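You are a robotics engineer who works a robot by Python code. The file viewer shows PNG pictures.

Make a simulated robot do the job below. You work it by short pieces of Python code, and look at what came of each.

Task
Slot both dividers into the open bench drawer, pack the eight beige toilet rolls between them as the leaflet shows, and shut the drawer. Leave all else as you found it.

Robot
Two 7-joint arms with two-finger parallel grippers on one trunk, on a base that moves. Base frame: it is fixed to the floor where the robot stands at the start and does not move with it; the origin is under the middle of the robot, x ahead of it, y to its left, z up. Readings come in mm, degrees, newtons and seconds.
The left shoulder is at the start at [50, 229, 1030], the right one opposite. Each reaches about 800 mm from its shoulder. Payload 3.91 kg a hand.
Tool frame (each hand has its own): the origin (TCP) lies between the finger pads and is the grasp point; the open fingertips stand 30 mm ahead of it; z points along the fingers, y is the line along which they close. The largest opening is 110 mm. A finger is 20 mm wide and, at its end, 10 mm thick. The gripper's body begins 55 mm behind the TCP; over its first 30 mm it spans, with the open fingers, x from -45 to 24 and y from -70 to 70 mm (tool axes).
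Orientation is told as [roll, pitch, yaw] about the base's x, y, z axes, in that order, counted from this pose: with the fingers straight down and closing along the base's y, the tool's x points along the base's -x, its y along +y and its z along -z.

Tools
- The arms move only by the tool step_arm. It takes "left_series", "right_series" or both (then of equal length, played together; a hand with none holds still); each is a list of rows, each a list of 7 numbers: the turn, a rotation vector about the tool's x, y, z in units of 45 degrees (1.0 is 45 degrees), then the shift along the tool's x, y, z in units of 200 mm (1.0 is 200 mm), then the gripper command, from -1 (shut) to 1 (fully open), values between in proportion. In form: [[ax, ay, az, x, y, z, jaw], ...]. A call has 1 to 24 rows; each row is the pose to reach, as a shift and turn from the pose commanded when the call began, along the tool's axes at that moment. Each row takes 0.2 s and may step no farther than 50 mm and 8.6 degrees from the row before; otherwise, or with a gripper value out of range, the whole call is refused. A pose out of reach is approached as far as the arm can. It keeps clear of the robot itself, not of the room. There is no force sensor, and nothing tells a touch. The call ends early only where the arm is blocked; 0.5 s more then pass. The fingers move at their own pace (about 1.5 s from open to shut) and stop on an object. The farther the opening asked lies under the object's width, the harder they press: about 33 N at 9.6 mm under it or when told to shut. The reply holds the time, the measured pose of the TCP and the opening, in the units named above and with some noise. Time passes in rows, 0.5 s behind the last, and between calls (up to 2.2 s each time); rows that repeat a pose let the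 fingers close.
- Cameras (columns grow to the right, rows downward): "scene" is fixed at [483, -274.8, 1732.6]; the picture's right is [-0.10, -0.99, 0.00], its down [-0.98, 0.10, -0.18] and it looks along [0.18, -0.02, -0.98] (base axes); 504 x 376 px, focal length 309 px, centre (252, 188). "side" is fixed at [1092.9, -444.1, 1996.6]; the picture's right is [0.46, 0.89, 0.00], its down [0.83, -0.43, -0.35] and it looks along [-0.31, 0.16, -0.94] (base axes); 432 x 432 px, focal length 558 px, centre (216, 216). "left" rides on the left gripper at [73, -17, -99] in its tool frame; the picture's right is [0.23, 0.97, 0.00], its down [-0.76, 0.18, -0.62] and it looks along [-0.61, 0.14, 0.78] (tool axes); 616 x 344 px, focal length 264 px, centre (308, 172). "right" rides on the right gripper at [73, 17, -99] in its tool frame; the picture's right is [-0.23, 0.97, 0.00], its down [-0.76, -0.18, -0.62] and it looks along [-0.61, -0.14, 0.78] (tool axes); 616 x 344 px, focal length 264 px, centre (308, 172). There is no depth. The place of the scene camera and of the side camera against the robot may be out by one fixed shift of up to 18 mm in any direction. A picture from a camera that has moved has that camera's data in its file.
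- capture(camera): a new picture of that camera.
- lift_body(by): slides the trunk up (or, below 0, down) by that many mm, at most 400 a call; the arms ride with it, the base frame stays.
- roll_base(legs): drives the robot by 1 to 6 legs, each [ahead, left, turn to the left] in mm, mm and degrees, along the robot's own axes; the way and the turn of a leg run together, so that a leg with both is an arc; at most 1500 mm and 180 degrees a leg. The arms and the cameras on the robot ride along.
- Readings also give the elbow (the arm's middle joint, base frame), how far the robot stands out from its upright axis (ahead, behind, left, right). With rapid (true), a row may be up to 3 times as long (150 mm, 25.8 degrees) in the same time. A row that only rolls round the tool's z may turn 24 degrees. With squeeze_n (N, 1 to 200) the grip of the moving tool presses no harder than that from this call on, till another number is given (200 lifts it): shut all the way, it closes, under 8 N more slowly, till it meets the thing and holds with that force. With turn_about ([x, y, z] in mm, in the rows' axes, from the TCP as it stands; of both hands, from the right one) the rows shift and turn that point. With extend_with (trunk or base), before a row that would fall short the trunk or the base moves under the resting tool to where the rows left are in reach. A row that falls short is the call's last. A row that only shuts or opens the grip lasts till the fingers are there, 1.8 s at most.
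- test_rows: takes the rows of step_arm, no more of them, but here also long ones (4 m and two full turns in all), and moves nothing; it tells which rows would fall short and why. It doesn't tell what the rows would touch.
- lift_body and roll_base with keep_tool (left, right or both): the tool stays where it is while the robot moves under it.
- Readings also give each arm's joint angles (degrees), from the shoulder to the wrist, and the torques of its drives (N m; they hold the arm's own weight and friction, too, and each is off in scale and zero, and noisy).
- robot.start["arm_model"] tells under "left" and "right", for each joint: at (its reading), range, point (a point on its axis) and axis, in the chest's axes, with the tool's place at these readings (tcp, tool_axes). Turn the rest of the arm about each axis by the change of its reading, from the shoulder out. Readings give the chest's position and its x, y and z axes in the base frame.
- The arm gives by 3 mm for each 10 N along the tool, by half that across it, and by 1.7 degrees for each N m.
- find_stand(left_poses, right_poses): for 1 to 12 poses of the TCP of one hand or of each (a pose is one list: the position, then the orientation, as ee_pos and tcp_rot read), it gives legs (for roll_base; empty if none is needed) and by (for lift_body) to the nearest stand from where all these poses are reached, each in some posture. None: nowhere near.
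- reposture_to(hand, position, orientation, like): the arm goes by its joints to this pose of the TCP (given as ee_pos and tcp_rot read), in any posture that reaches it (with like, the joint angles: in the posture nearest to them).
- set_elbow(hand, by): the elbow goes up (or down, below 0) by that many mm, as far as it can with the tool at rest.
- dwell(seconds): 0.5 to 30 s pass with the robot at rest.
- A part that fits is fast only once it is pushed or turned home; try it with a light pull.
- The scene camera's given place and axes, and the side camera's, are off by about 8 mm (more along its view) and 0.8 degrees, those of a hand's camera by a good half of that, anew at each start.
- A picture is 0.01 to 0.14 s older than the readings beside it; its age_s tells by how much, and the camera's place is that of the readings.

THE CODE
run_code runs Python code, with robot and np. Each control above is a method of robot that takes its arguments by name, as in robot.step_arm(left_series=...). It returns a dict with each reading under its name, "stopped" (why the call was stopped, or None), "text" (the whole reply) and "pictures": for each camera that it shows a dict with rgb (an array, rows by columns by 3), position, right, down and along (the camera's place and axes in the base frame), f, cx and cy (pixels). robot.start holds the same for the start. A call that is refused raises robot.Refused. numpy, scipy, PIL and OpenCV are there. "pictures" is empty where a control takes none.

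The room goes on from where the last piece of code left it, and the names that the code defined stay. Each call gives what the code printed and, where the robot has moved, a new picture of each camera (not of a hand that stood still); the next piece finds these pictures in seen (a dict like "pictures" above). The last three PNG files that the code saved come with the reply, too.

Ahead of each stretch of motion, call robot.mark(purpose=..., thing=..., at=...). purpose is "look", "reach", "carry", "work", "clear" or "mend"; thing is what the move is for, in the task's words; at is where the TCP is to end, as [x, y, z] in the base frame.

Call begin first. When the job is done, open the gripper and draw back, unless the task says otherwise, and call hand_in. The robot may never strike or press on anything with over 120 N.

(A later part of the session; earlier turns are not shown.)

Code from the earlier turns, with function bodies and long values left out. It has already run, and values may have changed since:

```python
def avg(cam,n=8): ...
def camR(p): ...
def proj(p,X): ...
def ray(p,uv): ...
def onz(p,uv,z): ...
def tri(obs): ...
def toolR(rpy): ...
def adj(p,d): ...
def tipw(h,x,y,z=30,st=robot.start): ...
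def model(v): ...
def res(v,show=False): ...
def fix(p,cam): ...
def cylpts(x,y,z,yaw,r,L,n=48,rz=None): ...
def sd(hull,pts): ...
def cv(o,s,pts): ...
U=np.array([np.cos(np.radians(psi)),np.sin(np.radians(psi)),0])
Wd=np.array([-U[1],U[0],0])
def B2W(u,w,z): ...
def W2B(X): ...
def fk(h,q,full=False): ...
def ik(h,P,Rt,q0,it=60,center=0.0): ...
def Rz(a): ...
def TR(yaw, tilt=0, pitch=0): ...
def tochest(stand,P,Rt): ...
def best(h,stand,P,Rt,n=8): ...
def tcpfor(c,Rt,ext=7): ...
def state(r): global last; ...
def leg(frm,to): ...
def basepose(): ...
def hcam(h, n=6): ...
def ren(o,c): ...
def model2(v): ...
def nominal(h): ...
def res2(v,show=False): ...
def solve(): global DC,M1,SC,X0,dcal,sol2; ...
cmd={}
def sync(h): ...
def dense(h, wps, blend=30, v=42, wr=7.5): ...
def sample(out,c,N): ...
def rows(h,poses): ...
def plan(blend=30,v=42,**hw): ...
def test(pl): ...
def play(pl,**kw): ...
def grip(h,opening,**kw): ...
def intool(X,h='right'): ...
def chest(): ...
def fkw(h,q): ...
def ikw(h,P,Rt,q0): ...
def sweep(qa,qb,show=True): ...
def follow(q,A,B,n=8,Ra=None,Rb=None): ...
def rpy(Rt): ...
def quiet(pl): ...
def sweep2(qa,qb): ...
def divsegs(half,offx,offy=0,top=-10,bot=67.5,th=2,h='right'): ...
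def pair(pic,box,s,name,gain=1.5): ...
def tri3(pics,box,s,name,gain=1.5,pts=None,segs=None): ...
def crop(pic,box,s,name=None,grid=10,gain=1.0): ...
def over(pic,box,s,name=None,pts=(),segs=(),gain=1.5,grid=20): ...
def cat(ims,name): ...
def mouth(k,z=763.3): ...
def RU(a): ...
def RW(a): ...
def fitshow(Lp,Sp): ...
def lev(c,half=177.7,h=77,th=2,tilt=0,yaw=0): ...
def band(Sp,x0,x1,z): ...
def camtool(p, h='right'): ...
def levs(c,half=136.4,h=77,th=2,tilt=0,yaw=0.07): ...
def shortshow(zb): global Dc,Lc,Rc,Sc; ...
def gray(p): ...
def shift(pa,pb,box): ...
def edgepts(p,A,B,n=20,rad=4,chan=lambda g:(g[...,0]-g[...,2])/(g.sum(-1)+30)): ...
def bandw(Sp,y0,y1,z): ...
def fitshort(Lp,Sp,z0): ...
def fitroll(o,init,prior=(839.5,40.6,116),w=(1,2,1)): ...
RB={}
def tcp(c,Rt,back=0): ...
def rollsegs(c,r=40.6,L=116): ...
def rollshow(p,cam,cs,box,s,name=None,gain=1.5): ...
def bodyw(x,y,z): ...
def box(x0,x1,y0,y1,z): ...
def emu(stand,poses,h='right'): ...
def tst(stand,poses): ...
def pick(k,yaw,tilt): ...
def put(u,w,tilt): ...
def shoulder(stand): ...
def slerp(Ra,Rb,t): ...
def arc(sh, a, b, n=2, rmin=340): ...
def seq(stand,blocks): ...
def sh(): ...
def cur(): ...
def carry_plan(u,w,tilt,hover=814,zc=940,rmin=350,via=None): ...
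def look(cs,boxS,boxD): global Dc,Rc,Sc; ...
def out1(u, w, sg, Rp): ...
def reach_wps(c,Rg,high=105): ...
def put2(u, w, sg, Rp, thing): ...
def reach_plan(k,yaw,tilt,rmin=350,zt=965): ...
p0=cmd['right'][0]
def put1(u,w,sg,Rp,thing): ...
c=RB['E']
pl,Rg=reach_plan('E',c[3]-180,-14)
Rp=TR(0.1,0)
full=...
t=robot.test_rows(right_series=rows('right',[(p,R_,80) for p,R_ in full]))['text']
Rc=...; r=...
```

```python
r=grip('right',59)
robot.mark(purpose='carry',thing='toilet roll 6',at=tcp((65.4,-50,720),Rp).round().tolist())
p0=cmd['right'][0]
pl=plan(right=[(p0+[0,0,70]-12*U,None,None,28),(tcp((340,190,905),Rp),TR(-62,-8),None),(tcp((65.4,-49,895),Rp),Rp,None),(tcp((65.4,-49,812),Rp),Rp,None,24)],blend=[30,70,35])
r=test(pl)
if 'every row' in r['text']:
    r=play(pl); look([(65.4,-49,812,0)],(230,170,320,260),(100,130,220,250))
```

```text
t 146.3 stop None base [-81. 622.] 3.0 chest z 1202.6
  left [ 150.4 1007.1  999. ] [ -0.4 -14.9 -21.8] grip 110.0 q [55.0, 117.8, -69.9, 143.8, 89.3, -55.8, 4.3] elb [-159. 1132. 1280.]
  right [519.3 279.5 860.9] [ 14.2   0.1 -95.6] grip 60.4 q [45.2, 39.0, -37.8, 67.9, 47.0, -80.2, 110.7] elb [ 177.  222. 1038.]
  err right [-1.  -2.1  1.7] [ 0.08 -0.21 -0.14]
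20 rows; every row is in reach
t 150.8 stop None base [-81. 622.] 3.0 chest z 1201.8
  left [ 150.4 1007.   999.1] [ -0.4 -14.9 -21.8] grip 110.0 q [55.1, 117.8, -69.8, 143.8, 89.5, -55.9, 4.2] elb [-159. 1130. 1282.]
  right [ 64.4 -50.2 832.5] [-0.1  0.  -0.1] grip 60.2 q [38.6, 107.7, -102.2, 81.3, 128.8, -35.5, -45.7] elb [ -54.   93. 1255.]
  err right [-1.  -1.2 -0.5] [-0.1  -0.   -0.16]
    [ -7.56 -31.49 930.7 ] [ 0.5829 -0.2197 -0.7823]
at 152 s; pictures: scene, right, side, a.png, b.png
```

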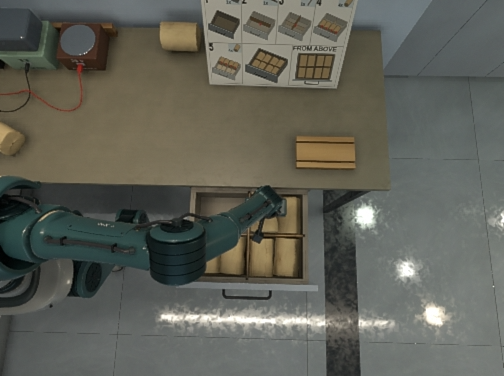

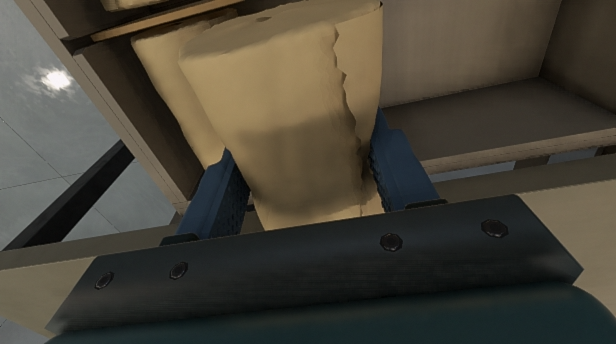

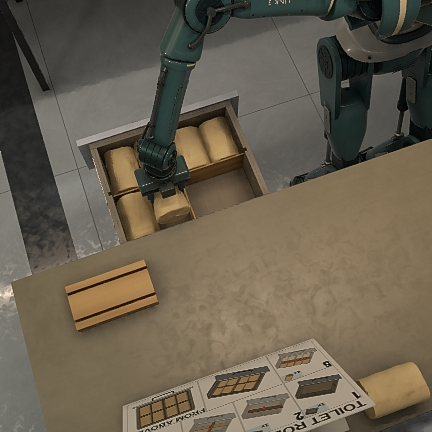

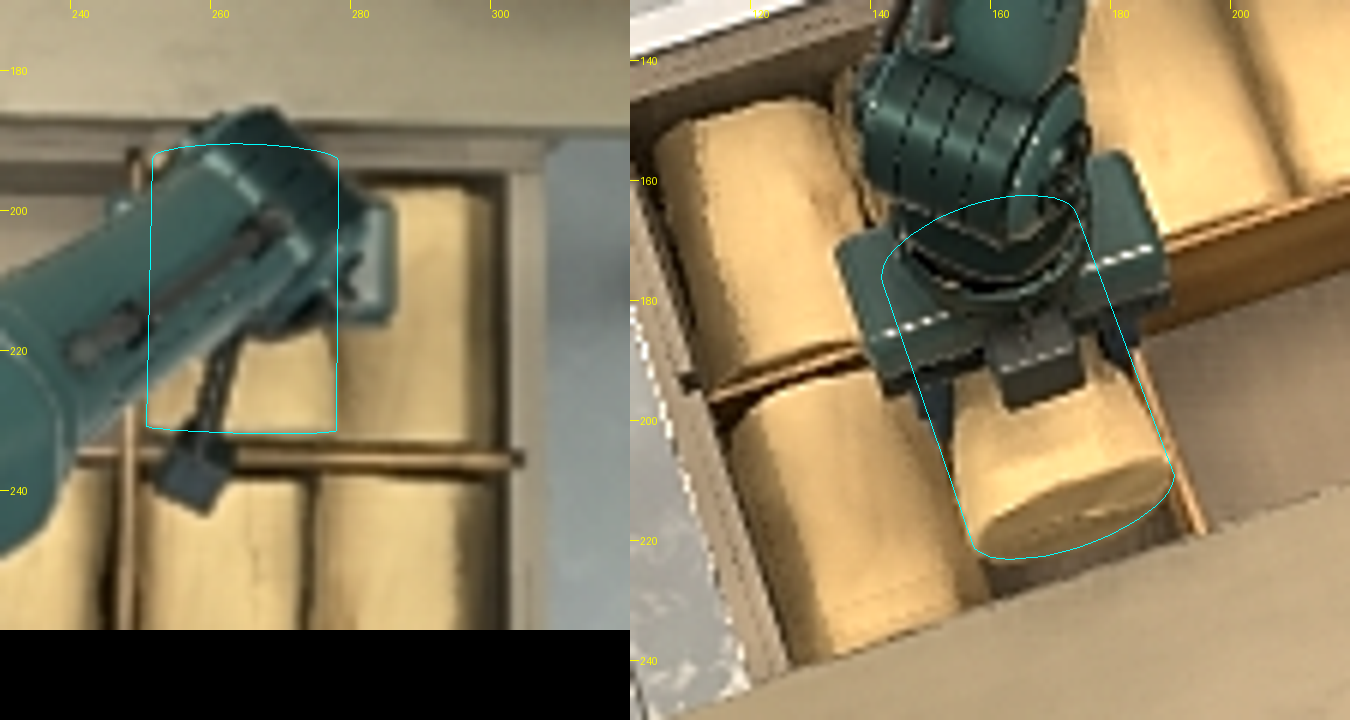

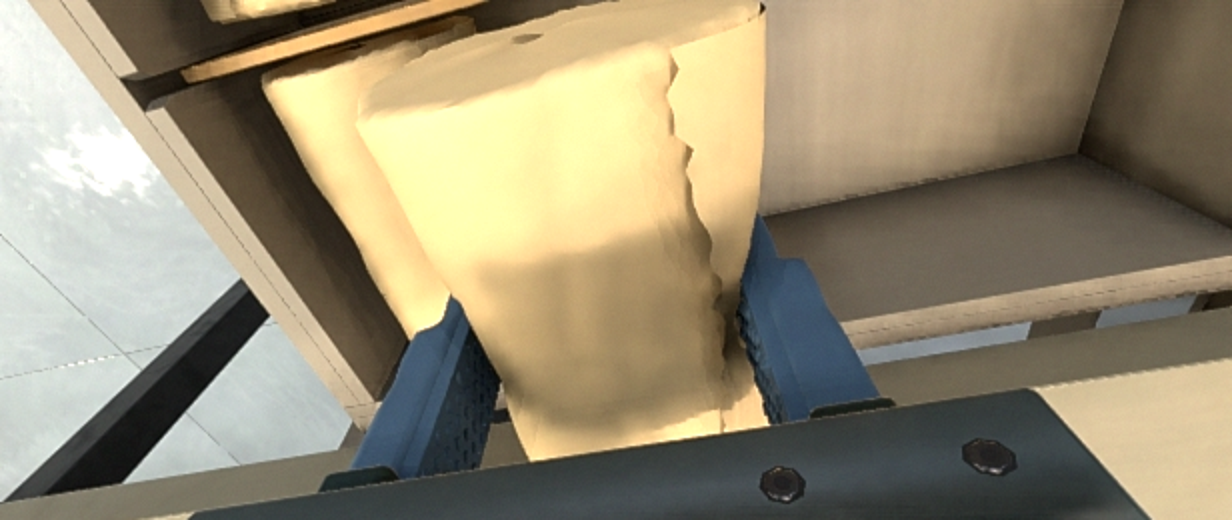

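```python
ok=put2(65.8,-49.8,-1,Rp,'toilet roll 6')
for k,yaw,tilt in(('H',RB['H'][3],-26),('H',RB['H'][3],-15),('F',RB['F'][3]-180,-30)):
    pl,Rg=reach_plan(k,yaw,tilt); print(k,tilt,len(pl['right']),quiet(pl))
```

```text
t 153.5 stop None base [-81. 622.] 3.0 chest z 1201.8
  left [ 150.3 1007.3  998.9] [ -0.4 -14.9 -21.8] grip 110.0 q [55.1, 117.8, -69.8, 143.8, 89.5, -55.9, 4.3] elb [-159. 1130. 1282.]
  right [ 65.  -50.2 743. ] [-0.1  0.  -0.1] grip 59.6 q [40.5, 92.0, -116.8, 67.9, 148.5, -27.1, -59.2] elb [  -2.   90. 1192.]
  err right [-0.8 -0.4  1. ] [-0.1  -0.   -0.16]
    [ -8.78 -31.44 840.4 ] [ 0.5834 -0.2202 -0.7818]
t 155.9 stop None base [-81. 622.] 3.0 chest z 1201.8
  left [ 150.4 1007.   999. ] [ -0.4 -14.9 -21.8] grip 110.0 q [55.1, 117.8, -69.8, 143.8, 89.5, -55.9, 4.3] elb [-159. 1130. 1282.]
  right [ 64.3 -52.1 890.3] [0.  0.1 0. ] grip 84.1 q [37.6, 115.9, -94.9, 86.1, 125.9, -42.6, -44.1] elb [ -76.  107. 1295.]
  err right [-1.5  2.2 -0.7] [-0.    0.1  -0.06]
    [ -7.08 -35.96 989.2 ] [ 0.5816 -0.2169 -0.7841]
[[192.0, 145.0, 965.0], [276.0, 303.0, 965.0], [268.0, 569.0, 965.0], [332.0, 765.0, 953.0], [309.0, 777.0, 899.0], [291.0, 786.0, 858.0]]
H -26 26 every row is in reach
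[[204.0, 144.0, 965.0], [295.0, 306.0, 965.0], [291.0, 496.0, 965.0], [312.0, 776.0, 961.0], [298.0, 783.0, 903.0], [288.0, 788.0, 860.0]]
H -15 27 every row is in reach
[[192.0, 35.0, 965.0], [322.0, 115.0, 965.0], [451.0, 183.0, 965.0], [575.0, 242.0, 948.0], [605.0, 241.0, 896.0], [627.0, 241.0, 857.0]]
F -30 20 every row is in reach
at 156 s; pictures: scene, right, side, b.png
```

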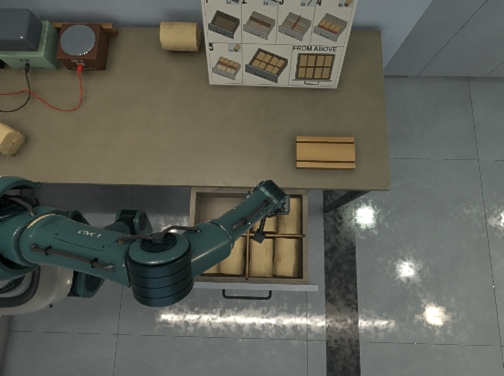

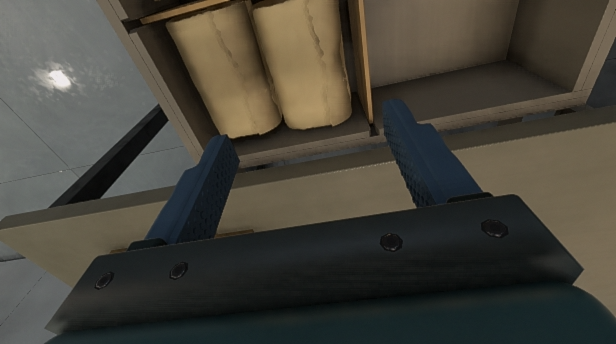

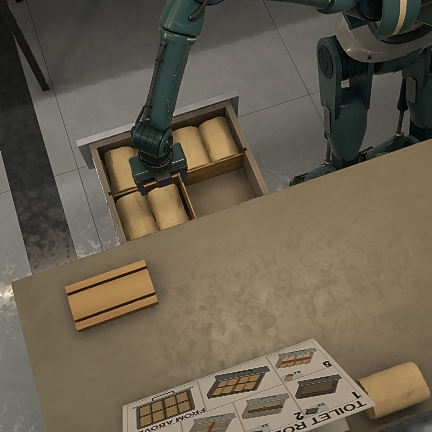

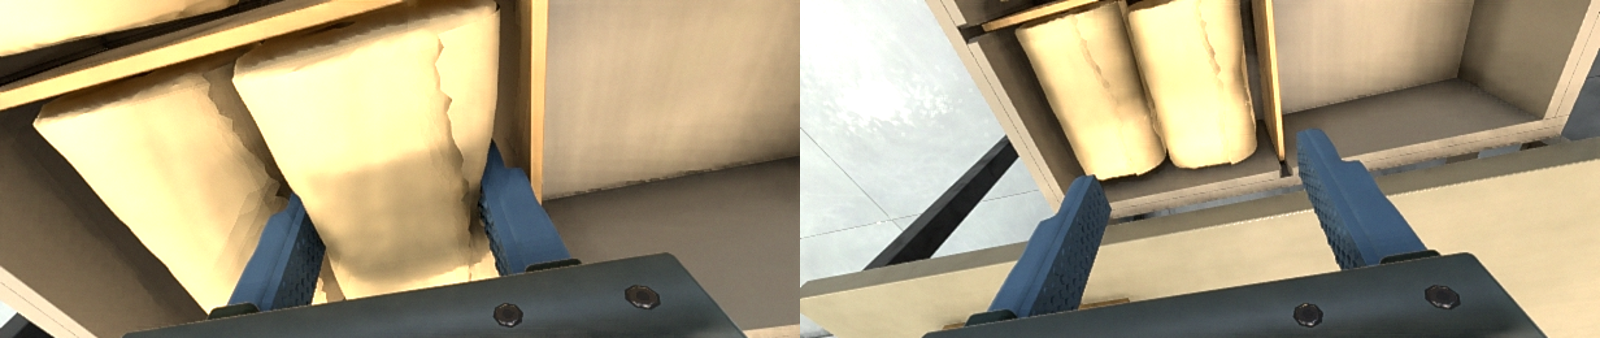

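```python
c=RB['F'].copy(); c[1]-=1.5; c[0]+=1; Rg=TR(c[3]-180,-29); Rp=TR(0.1,-28)
pl=plan(right=[(B2W(200,70,950),TR(-25,-7),100),(B2W(400,225,965),TR(-65,-20),100)]+reach_wps(c,Rg,95),blend=[70,70,35,5])
full=[(p,R_) for p,R_,j in pl['right'][::2]]+[pl['right'][-1][:2],(tcp(c[:3],Rg)+[0,0,60]-20*U,Rg),(tcp((330,230,900),Rp),TR(-45,-28)),(tcp((65.4,127,890),Rp),Rp),(tcp((65.4,127,708),Rp),Rp),(tcp((65.4,117,850),Rp),Rp)]
t=robot.test_rows(right_series=rows('right',[(p,R_,80) for p,R_ in full]))['text']; print(t,quiet(pl))
if 'every row' in t:
    robot.mark(purpose='reach',thing='toilet roll 7',at=tcp(c[:3],Rg).round().tolist())
    r=play(pl); Rc=hcam('right',2); rollshow(Rc,'right',[c],(120,0,500,240),3,'a.png')
```

```text
every row is in reach every row is in reach
t 160.8 stop None base [-81. 622.] 3.0 chest z 1203.1
  left [ 150.4 1007.   999. ] [ -0.4 -14.9 -21.8] grip 110.0 q [55.0, 117.7, -70.0, 143.8, 89.2, -55.7, 4.4] elb [-159. 1133. 1284.]
  right [625.  239.3 858.2] [ 29.   -0.1 -91.4] grip 99.1 q [58.8, 26.7, -34.0, 30.0, 44.4, -54.7, 85.8] elb [ 238.  283. 1071.]
  err right [-3.5  0.   1.4] [-0.1   0.    0.06]
    [594.79 313.44 952.7 ] [ 0.1603 -0.6406 -0.7509]
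    [594.79 313.44 952.7 ] [ 0.1603 -0.6406 -0.7509]
at 161 s; pictures: scene, right, side, a.png
```

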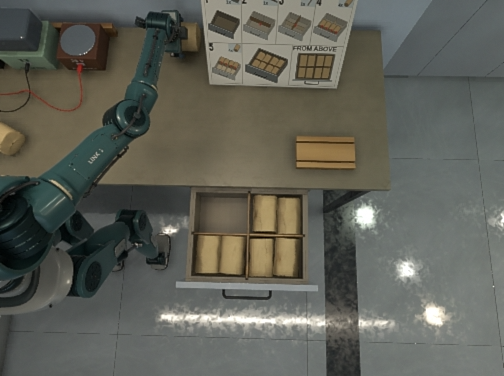

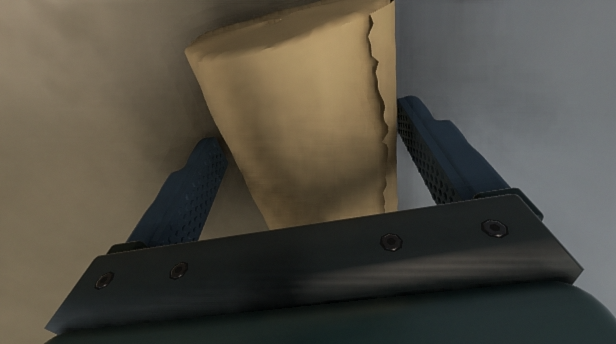

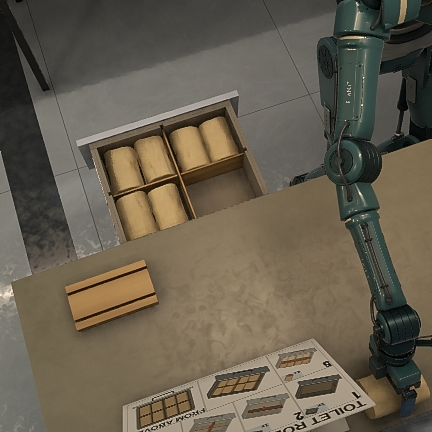

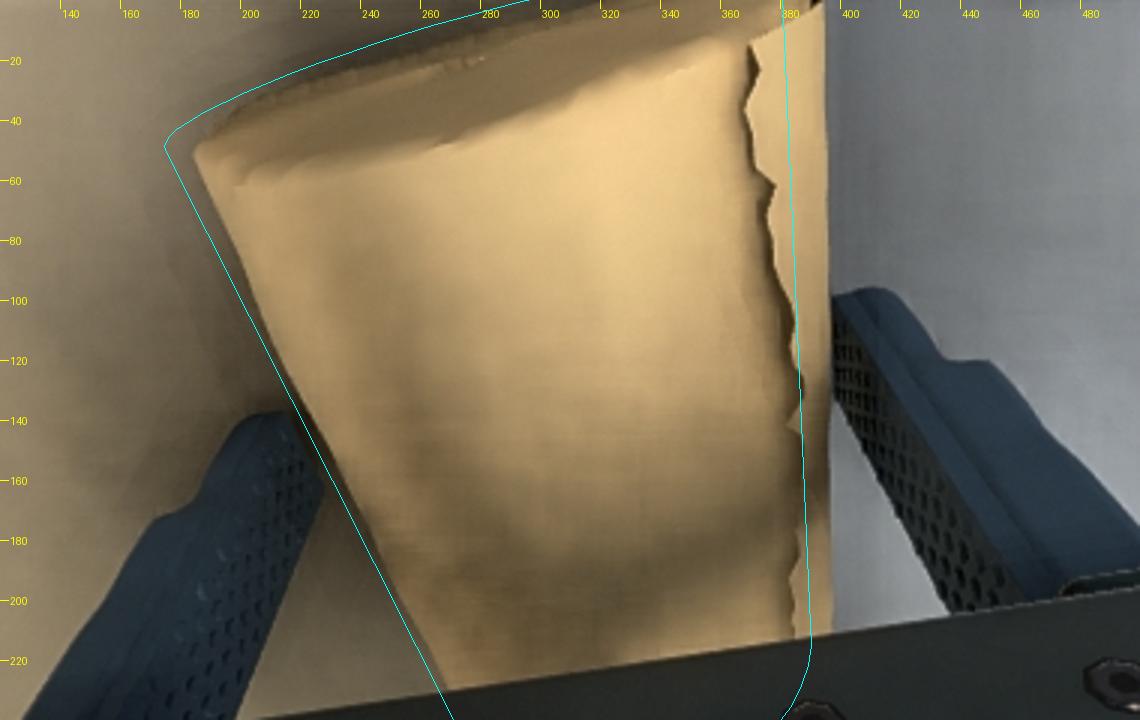

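```python
r=grip('right',59)
robot.mark(purpose='carry',thing='toilet roll 7',at=tcp((65.4,127,708),Rp).round().tolist())
p0=cmd['right'][0]
pl=plan(right=[(p0+[0,0,62]-25*U+8*Wd,None,None,28),(tcp((440,240,902),Rg),TR(-68,-28),None),(tcp((65.4,126,895),Rp),Rp,None),(tcp((65.4,126,814),Rp),Rp,None,24)],blend=[28,70,35])
r=test(pl)
if 'every row' in r['text']:
    r=play(pl); look([(65.4,126,814,0)],(170,170,270,260),(170,110,290,230))
```

```text
t 162.6 stop None base [-81. 622.] 3.0 chest z 1203.1
  left [ 150.4 1007.1  999. ] [ -0.4 -14.9 -21.8] grip 110.0 q [55.0, 117.7, -70.0, 143.8, 89.2, -55.7, 4.4] elb [-159. 1133. 1284.]
  right [624.5 240.3 857.7] [ 29.2  -0.1 -91.5] grip 61.9 q [58.8, 26.7, -33.9, 30.2, 44.4, -54.6, 85.8] elb [ 238.  283. 1071.]
  err right [-4.   1.   0.9] [-0.1  -0.2  -0.04]
20 rows; every row is in reach
t 167.9 stop None base [-81. 622.] 3.0 chest z 1201.2
  left [ 150.4 1007.   999. ] [ -0.4 -14.9 -21.8] grip 110.0 q [55.1, 117.9, -69.6, 143.8, 89.6, -55.9, 4.2] elb [-158. 1132. 1281.]
  right [ 63.7 114.4 833.7] [27.8 -0.3  0. ] grip 60.2 q [37.7, 109.9, -103.3, 98.4, 146.3, -44.4, -54.0] elb [ -59.   98. 1268.]
  err right [-1.7 -1.7  1.2] [-0.2  -0.3  -0.06]
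    [ -9.34  84.84 928.3 ] [ 0.6348  0.1619 -0.7555]
at 168 s; pictures: scene, right, side, a.png, b.png
```

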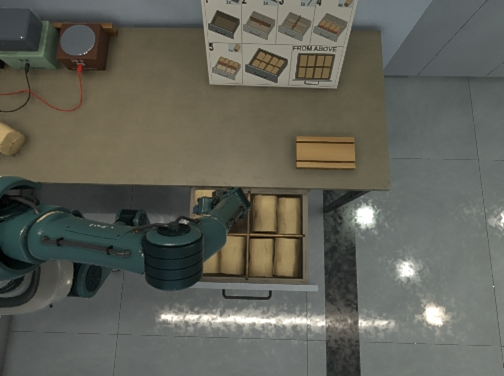

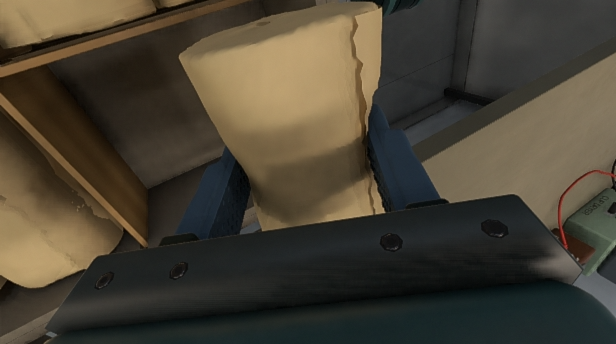

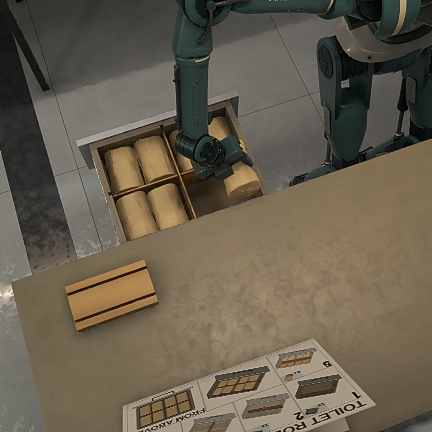

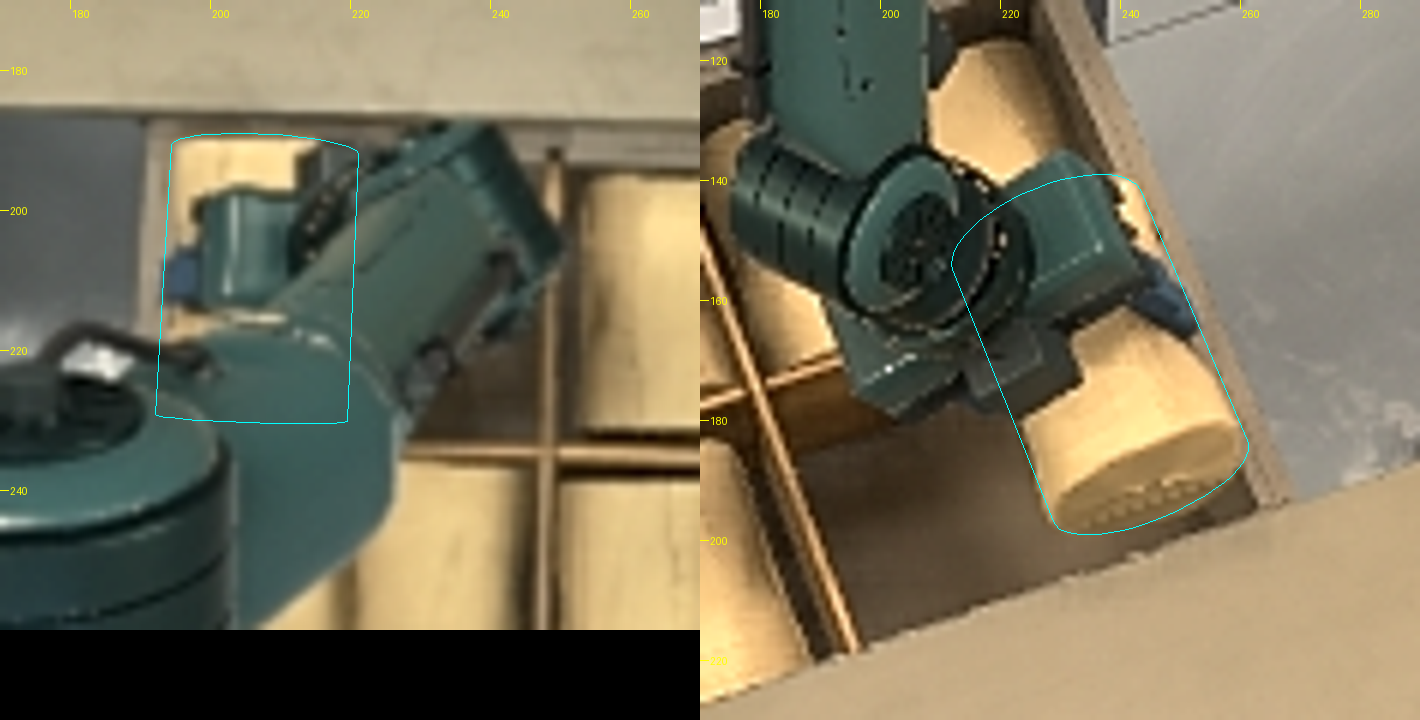

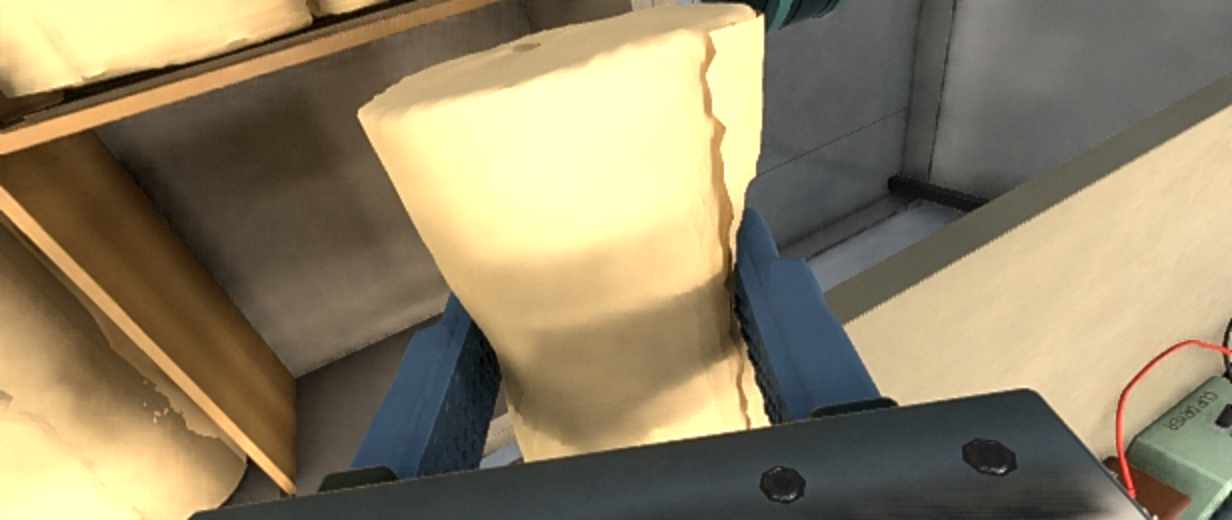

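```python
ok=put1(66.5,127.5,1,Rp,'toilet roll 7')
Rc=hcam('right',1); rollshow(Rc,'right',[(65.4,128,708,0)],(0,0,616,260),2,'b.png',gain=1.8)
c=RB['H']; Rg=TR(c[3],-12); Rp=TR(0.1,0)
pl=plan(right=[(B2W(230,230,935),TR(10,-22),100),(B2W(315,480,955),TR(35,-16),100)]+reach_wps(c,Rg,95),blend=[70,90,35,5])
full=[(p,R_) for p,R_,j in pl['right'][::2]]+[pl['right'][-1][:2],(tcp(c[:3],Rg)+[0,0,70],Rg),(B2W(320,480,925),TR(35,-8)),(B2W(250,200,925),TR(12,-3)),(tcp((65.4,50,890),Rp),Rp),(tcp((65.4,50,720),Rp),Rp),(tcp((65.4,55,870),Rp),Rp)]
t=robot.test_rows(right_series=rows('right',[(p,R_,80) for p,R_ in full]))['text']; print(t,len(pl['right']),quiet(pl))
```

```text
t 170.1 stop None base [-81. 622.] 3.0 chest z 1201.2
  left [ 150.4 1007.   999. ] [ -0.4 -14.9 -21.8] grip 110.0 q [55.1, 117.9, -69.6, 143.8, 89.6, -55.9, 4.2] elb [-158. 1132. 1281.]
  right [ 64.3 116.1 729. ] [28.  -0.2  0.1] grip 60.2 q [38.8, 90.7, -117.0, 82.4, 164.9, -37.4, -70.0] elb [  -1.   86. 1182.]
  err right [-2.3 -1.5  2.5] [ 0.   -0.2   0.04]
t 170.9 stop None base [-81. 622.] 3.0 chest z 1201.7
  left [ 150.4 1006.5  999.2] [ -0.4 -14.9 -21.8] grip 110.0 q [55.1, 117.9, -69.6, 143.8, 89.7, -55.9, 4.2] elb [-158. 1132. 1281.]
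  right [ 64.7 115.5 727.6] [27.4 -0.4  0. ] grip 76.6 q [38.8, 90.5, -116.9, 82.1, 164.8, -37.1, -69.8] elb [  -0.   84. 1183.]
  err right [-1.9 -2.2  1.1] [-0.6  -0.4  -0.06]
t 173.3 stop None base [-81. 622.] 3.0 chest z 1202.4
  left [ 150.4 1007.1  999. ] [ -0.4 -14.9 -21.8] grip 110.0 q [55.1, 117.7, -70.0, 143.8, 89.2, -55.7, 4.3] elb [-158. 1133. 1282.]
  right [ 64.9 105.8 871.3] [27.8 -0.2  0. ] grip 91.4 q [48.2, 116.1, -104.8, 100.3, 137.7, -52.5, -47.0] elb [ -95.  106. 1277.]
  err right [-1.6 -1.8  2.8] [-0.2  -0.2  -0.06]
    [ -8.32  75.29 966.4 ] [ 0.633   0.1614 -0.7571]
every row is in reach 23 every row is in reach
at 173 s; pictures: scene, right, side, b.png
```

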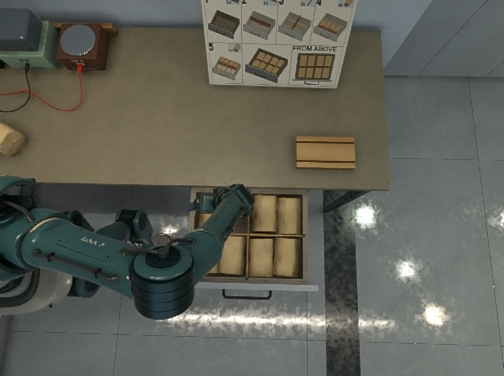

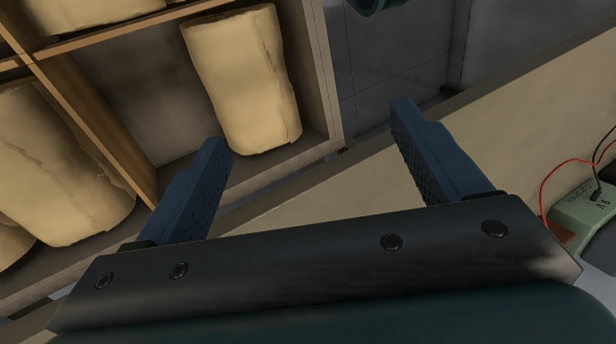

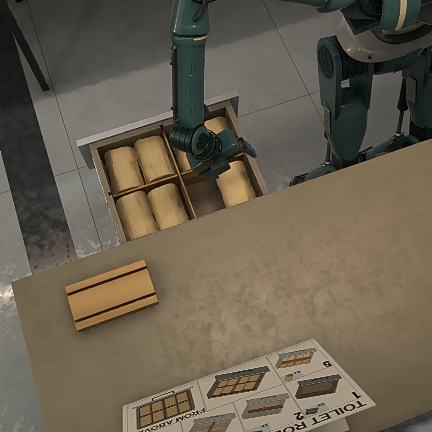

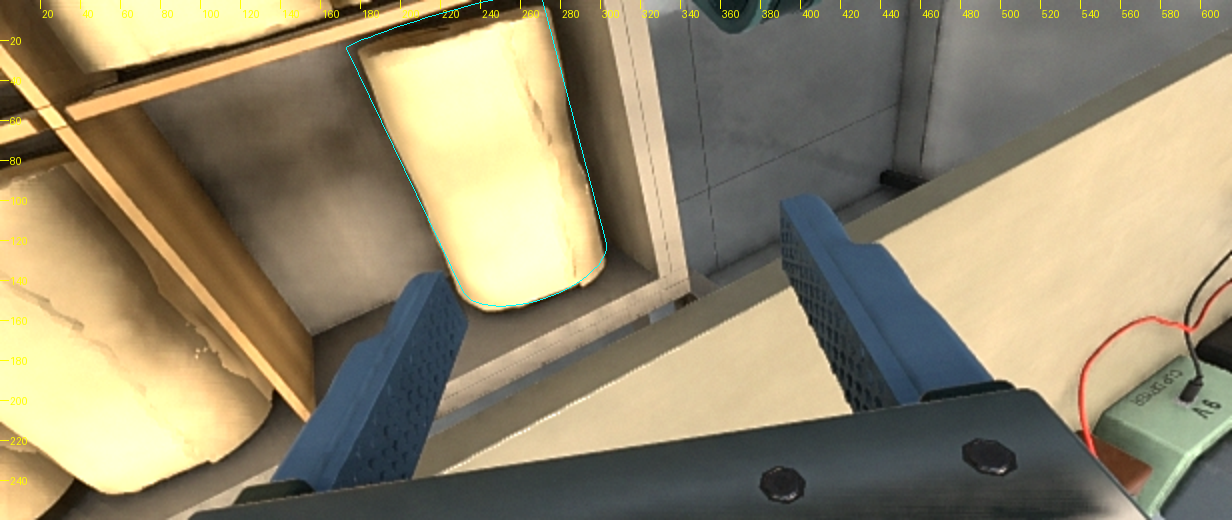

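```python
robot.mark(purpose='reach',thing='toilet roll 8',at=tcp(c[:3],Rg).round().tolist())
r=play(pl); Rc=hcam('right',2); rollshow(Rc,'right',[c],(120,0,500,240),3,'a.png')
```

```text
t 178.4 stop None base [-81. 622.] 3.0 chest z 1201.7
  left [ 150.4 1007.1  999. ] [ -0.4 -14.9 -21.8] grip 110.0 q [55.3, 117.9, -69.7, 143.8, 89.7, -56.0, 4.2] elb [-160. 1132. 1279.]
  right [287.2 787.7 859.4] [11.6  0.1 62.7] grip 98.7 q [61.4, -9.1, -82.9, 68.0, 70.8, -86.5, 15.4] elb [ 246.  480. 1059.]
  err right [ 0.1 -0.8 -0.5] [-0.27 -0.31 -0.04]
    [256.45 721.54 960.7 ] [ 0.3281  0.5087 -0.796 ]
    [256.45 721.54 960.7 ] [ 0.3281  0.5087 -0.796 ]
at 178 s; pictures: scene, right, side, a.png
```

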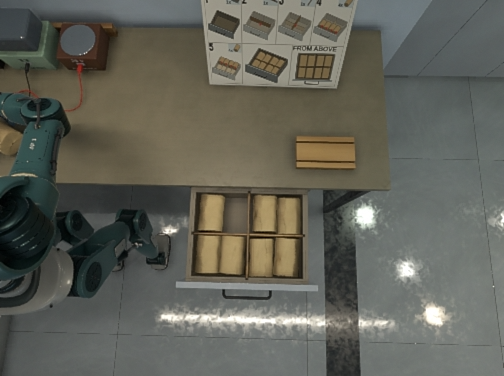

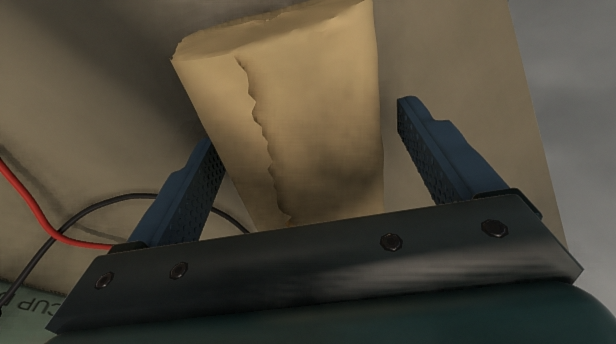

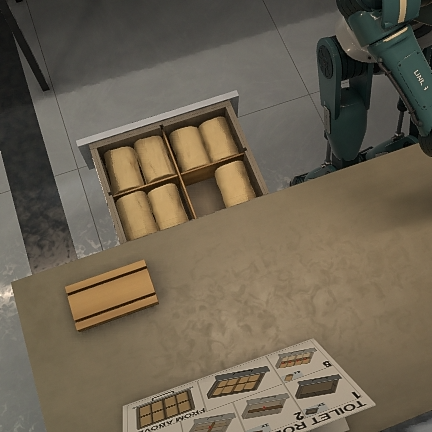

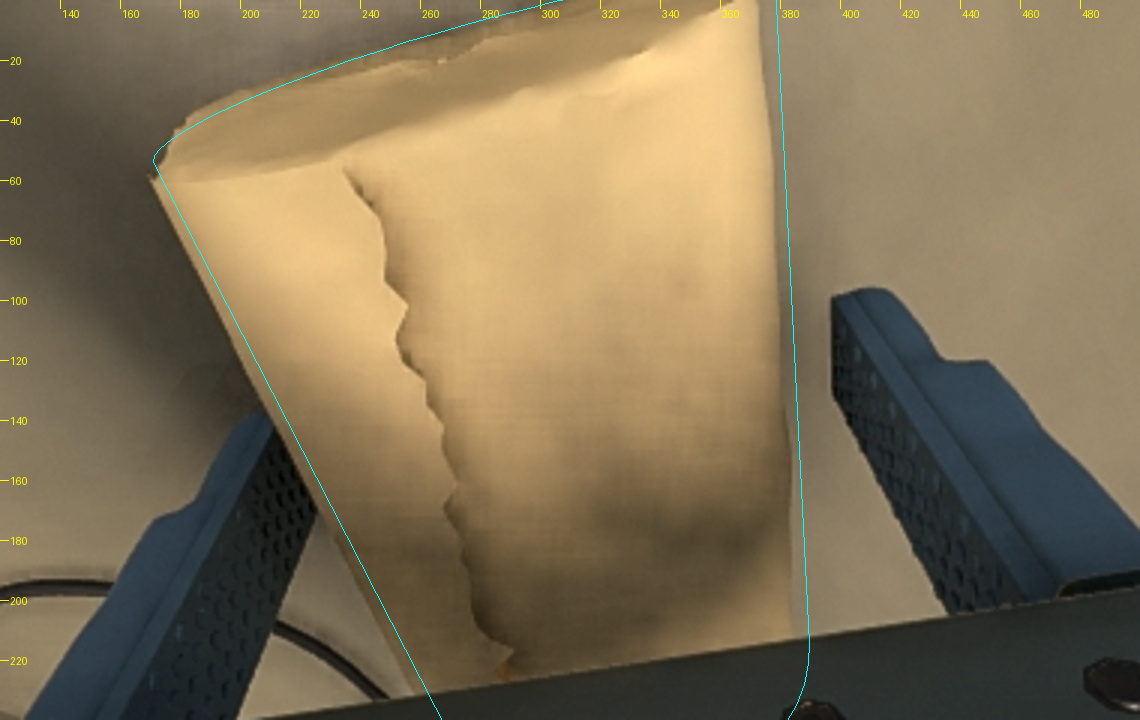

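```python
r=grip('right',59)
robot.mark(purpose='carry',thing='toilet roll 8',at=tcp((65.4,50,720),Rp).round().tolist())
p0=cmd['right'][0]
pl=plan(right=[(p0+[0,0,75],None,None,28),(B2W(305,480,935),TR(35,-8),None),(B2W(245,200,930),TR(12,-3),None),(tcp((66,50.5,892),Rp),Rp,None),(tcp((66,50.5,812),Rp),Rp,None,24)],blend=[30,90,80,35])
r=test(pl)
if 'every row' in r['text']:
    r=play(pl); look([(65.4,50,812,0)],(190,170,280,260),(140,120,260,240))
```

```text
t 180.2 stop None base [-81. 622.] 3.0 chest z 1201.7
  left [ 150.4 1007.1  999. ] [ -0.4 -14.9 -21.8] grip 110.0 q [55.2, 117.9, -69.7, 143.8, 89.7, -56.0, 4.2] elb [-160. 1132. 1279.]
  right [287.7 787.5 859.3] [11.7 -0.1 62.6] grip 61.1 q [61.3, -8.9, -82.9, 68.3, 70.7, -86.3, 15.4] elb [ 247.  477. 1059.]
  err right [ 0.6 -1.1 -0.6] [-0.05 -0.31 -0.14]
26 rows; every row is in reach
t 186.6 stop None base [-81. 622.] 3.0 chest z 1201.2
  left [ 150.4 1007.   999.1] [ -0.4 -14.9 -21.8] grip 110.0 q [55.3, 117.9, -69.6, 143.8, 89.8, -56.1, 4.1] elb [-158. 1129. 1279.]
  right [ 64.7  51.5 832. ] [-0.1 -0.3  0.2] grip 60.4 q [47.4, 115.3, -106.5, 106.5, 95.3, -32.0, -11.8] elb [ -93.  105. 1273.]
  err right [-1.3  1.  -1. ] [-0.1  -0.3   0.14]
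    [ -8.53  69.12 930.  ] [ 0.5884 -0.2196 -0.7782]
at 187 s; pictures: scene, right, side, a.png, b.png
```

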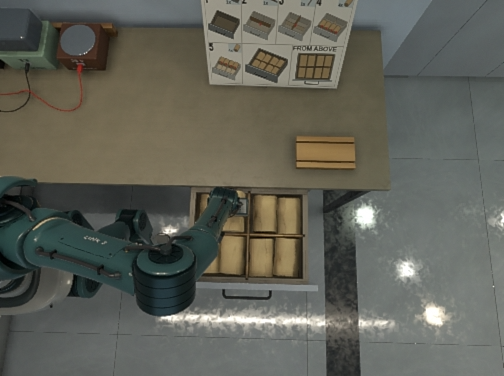

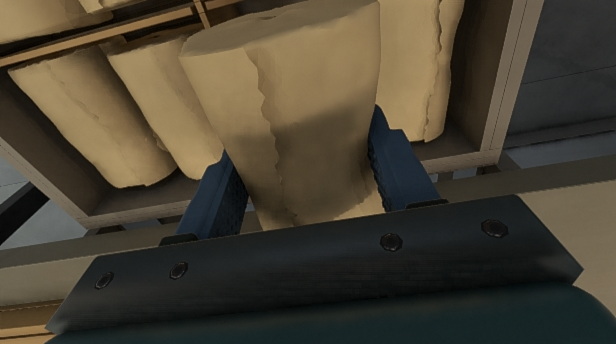

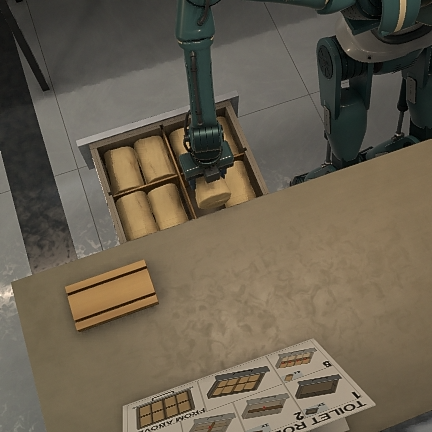

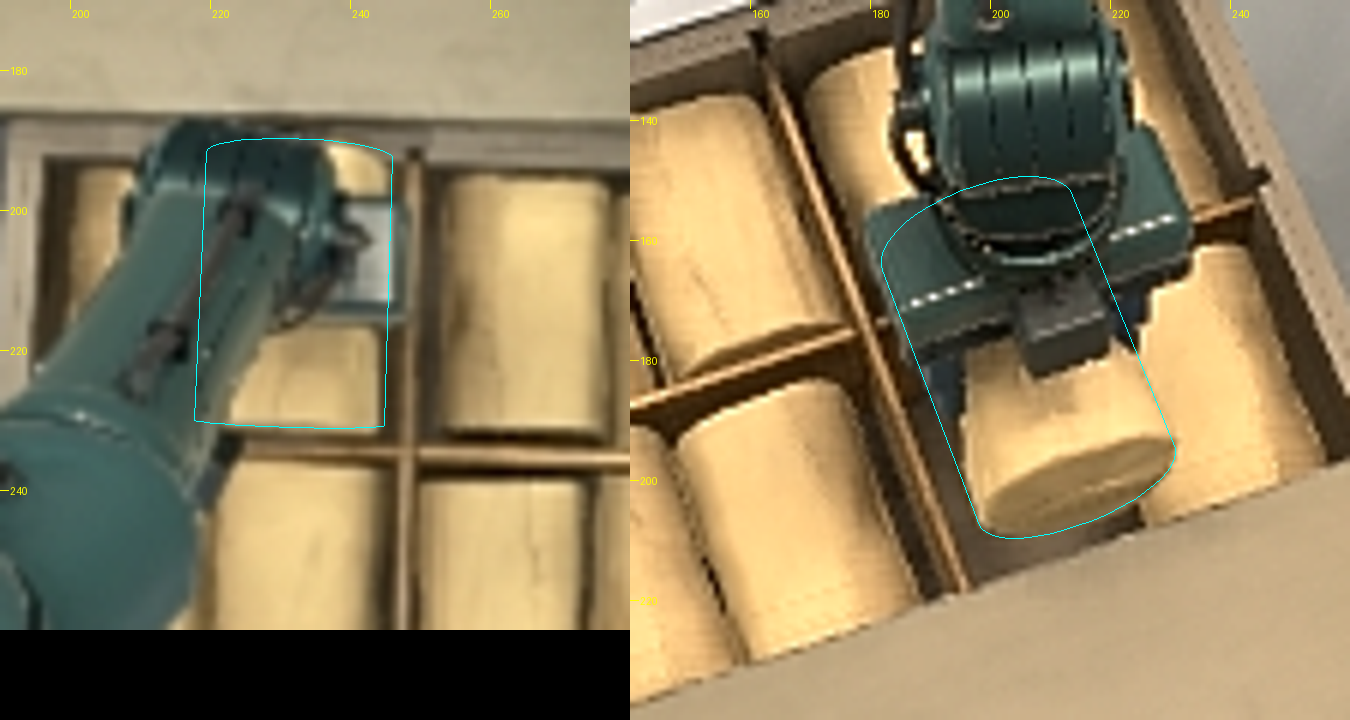

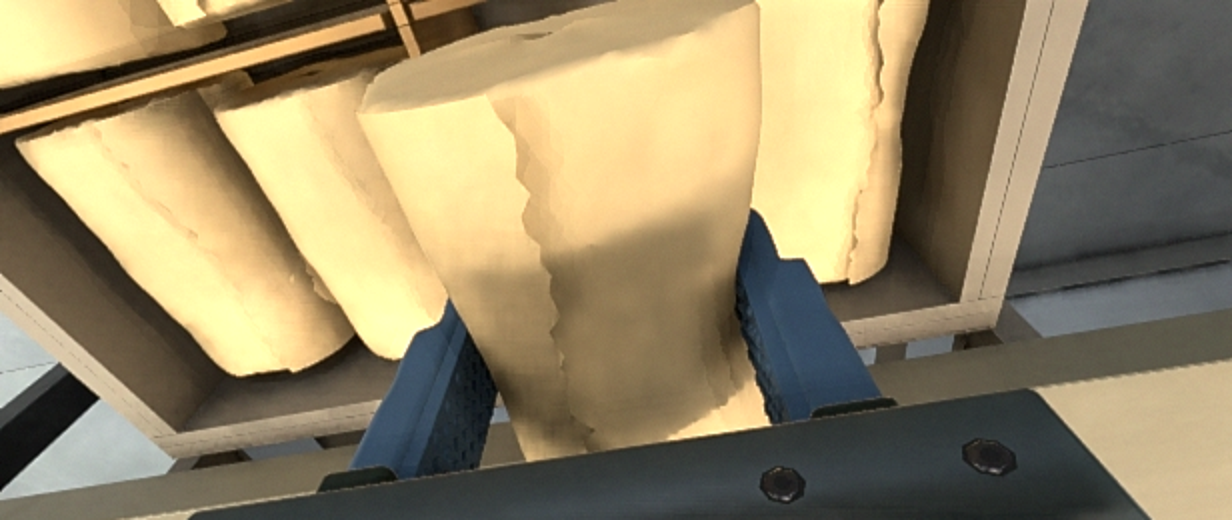

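```python
ok=put2(67.5,50.5,1,Rp,'toilet roll 8')
Rc=hcam('right',3);Dc=avg('side',4);Sc=avg('scene',4)
cs=[(u,w,708,0) for u in(-67.3,65.4) for w in(-129,-47,48,130)]
rollshow(Rc,'right',cs[4:],(0,0,616,260),2.4,'a.png',gain=1.5)
cat([crop(Sc,(170,175,325,305),5,gain=1.2),crop(Dc,(70,85,280,250),4,gain=1.2)],'c.png')
```

```text
t 188.4 stop None base [-81. 622.] 3.0 chest z 1201.2
  left [ 150.4 1007.1  999. ] [ -0.4 -14.9 -21.8] grip 110.0 q [55.3, 117.9, -69.6, 143.8, 89.8, -56.1, 4.1] elb [-158. 1129. 1279.]
  right [ 67.5  51.3 742.6] [-0.1 -0.3  0.2] grip 60.3 q [45.4, 99.0, -116.7, 93.9, 97.9, -18.8, -9.7] elb [ -31.   85. 1218.]
  err right [-0.   0.8  0.6] [-0.1  -0.3   0.14]
    [ -6.16  67.2  841.7 ] [ 0.5885 -0.2173 -0.7788]
t 191.7 stop None base [-81. 622.] 3.0 chest z 1201.5
  left [ 150.4 1007.   999. ] [ -0.4 -14.9 -21.8] grip 110.0 q [55.2, 117.8, -69.8, 143.8, 89.5, -55.9, 4.2] elb [-159. 1130. 1280.]
  right [ 66.3  55.2 891.1] [-0.2 -0.3  0.2] grip 83.8 q [49.5, 124.4, -99.2, 112.7, 97.3, -41.8, -13.9] elb [-130.  124. 1303.]
  err right [-1.2  0.2  0.1] [-0.2  -0.3   0.14]
    [ -6.34  72.52 990.9 ] [ 0.5881 -0.2172 -0.7791]
    [ -6.34  72.52 990.9 ] [ 0.5881 -0.2172 -0.7791]
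    [ -6.34  72.52 990.9 ] [ 0.5881 -0.2172 -0.7791]
    [ -6.34  72.52 990.9 ] [ 0.5881 -0.2172 -0.7791]
at 192 s; pictures: scene, right, side, b.png, a.png, c.png
```

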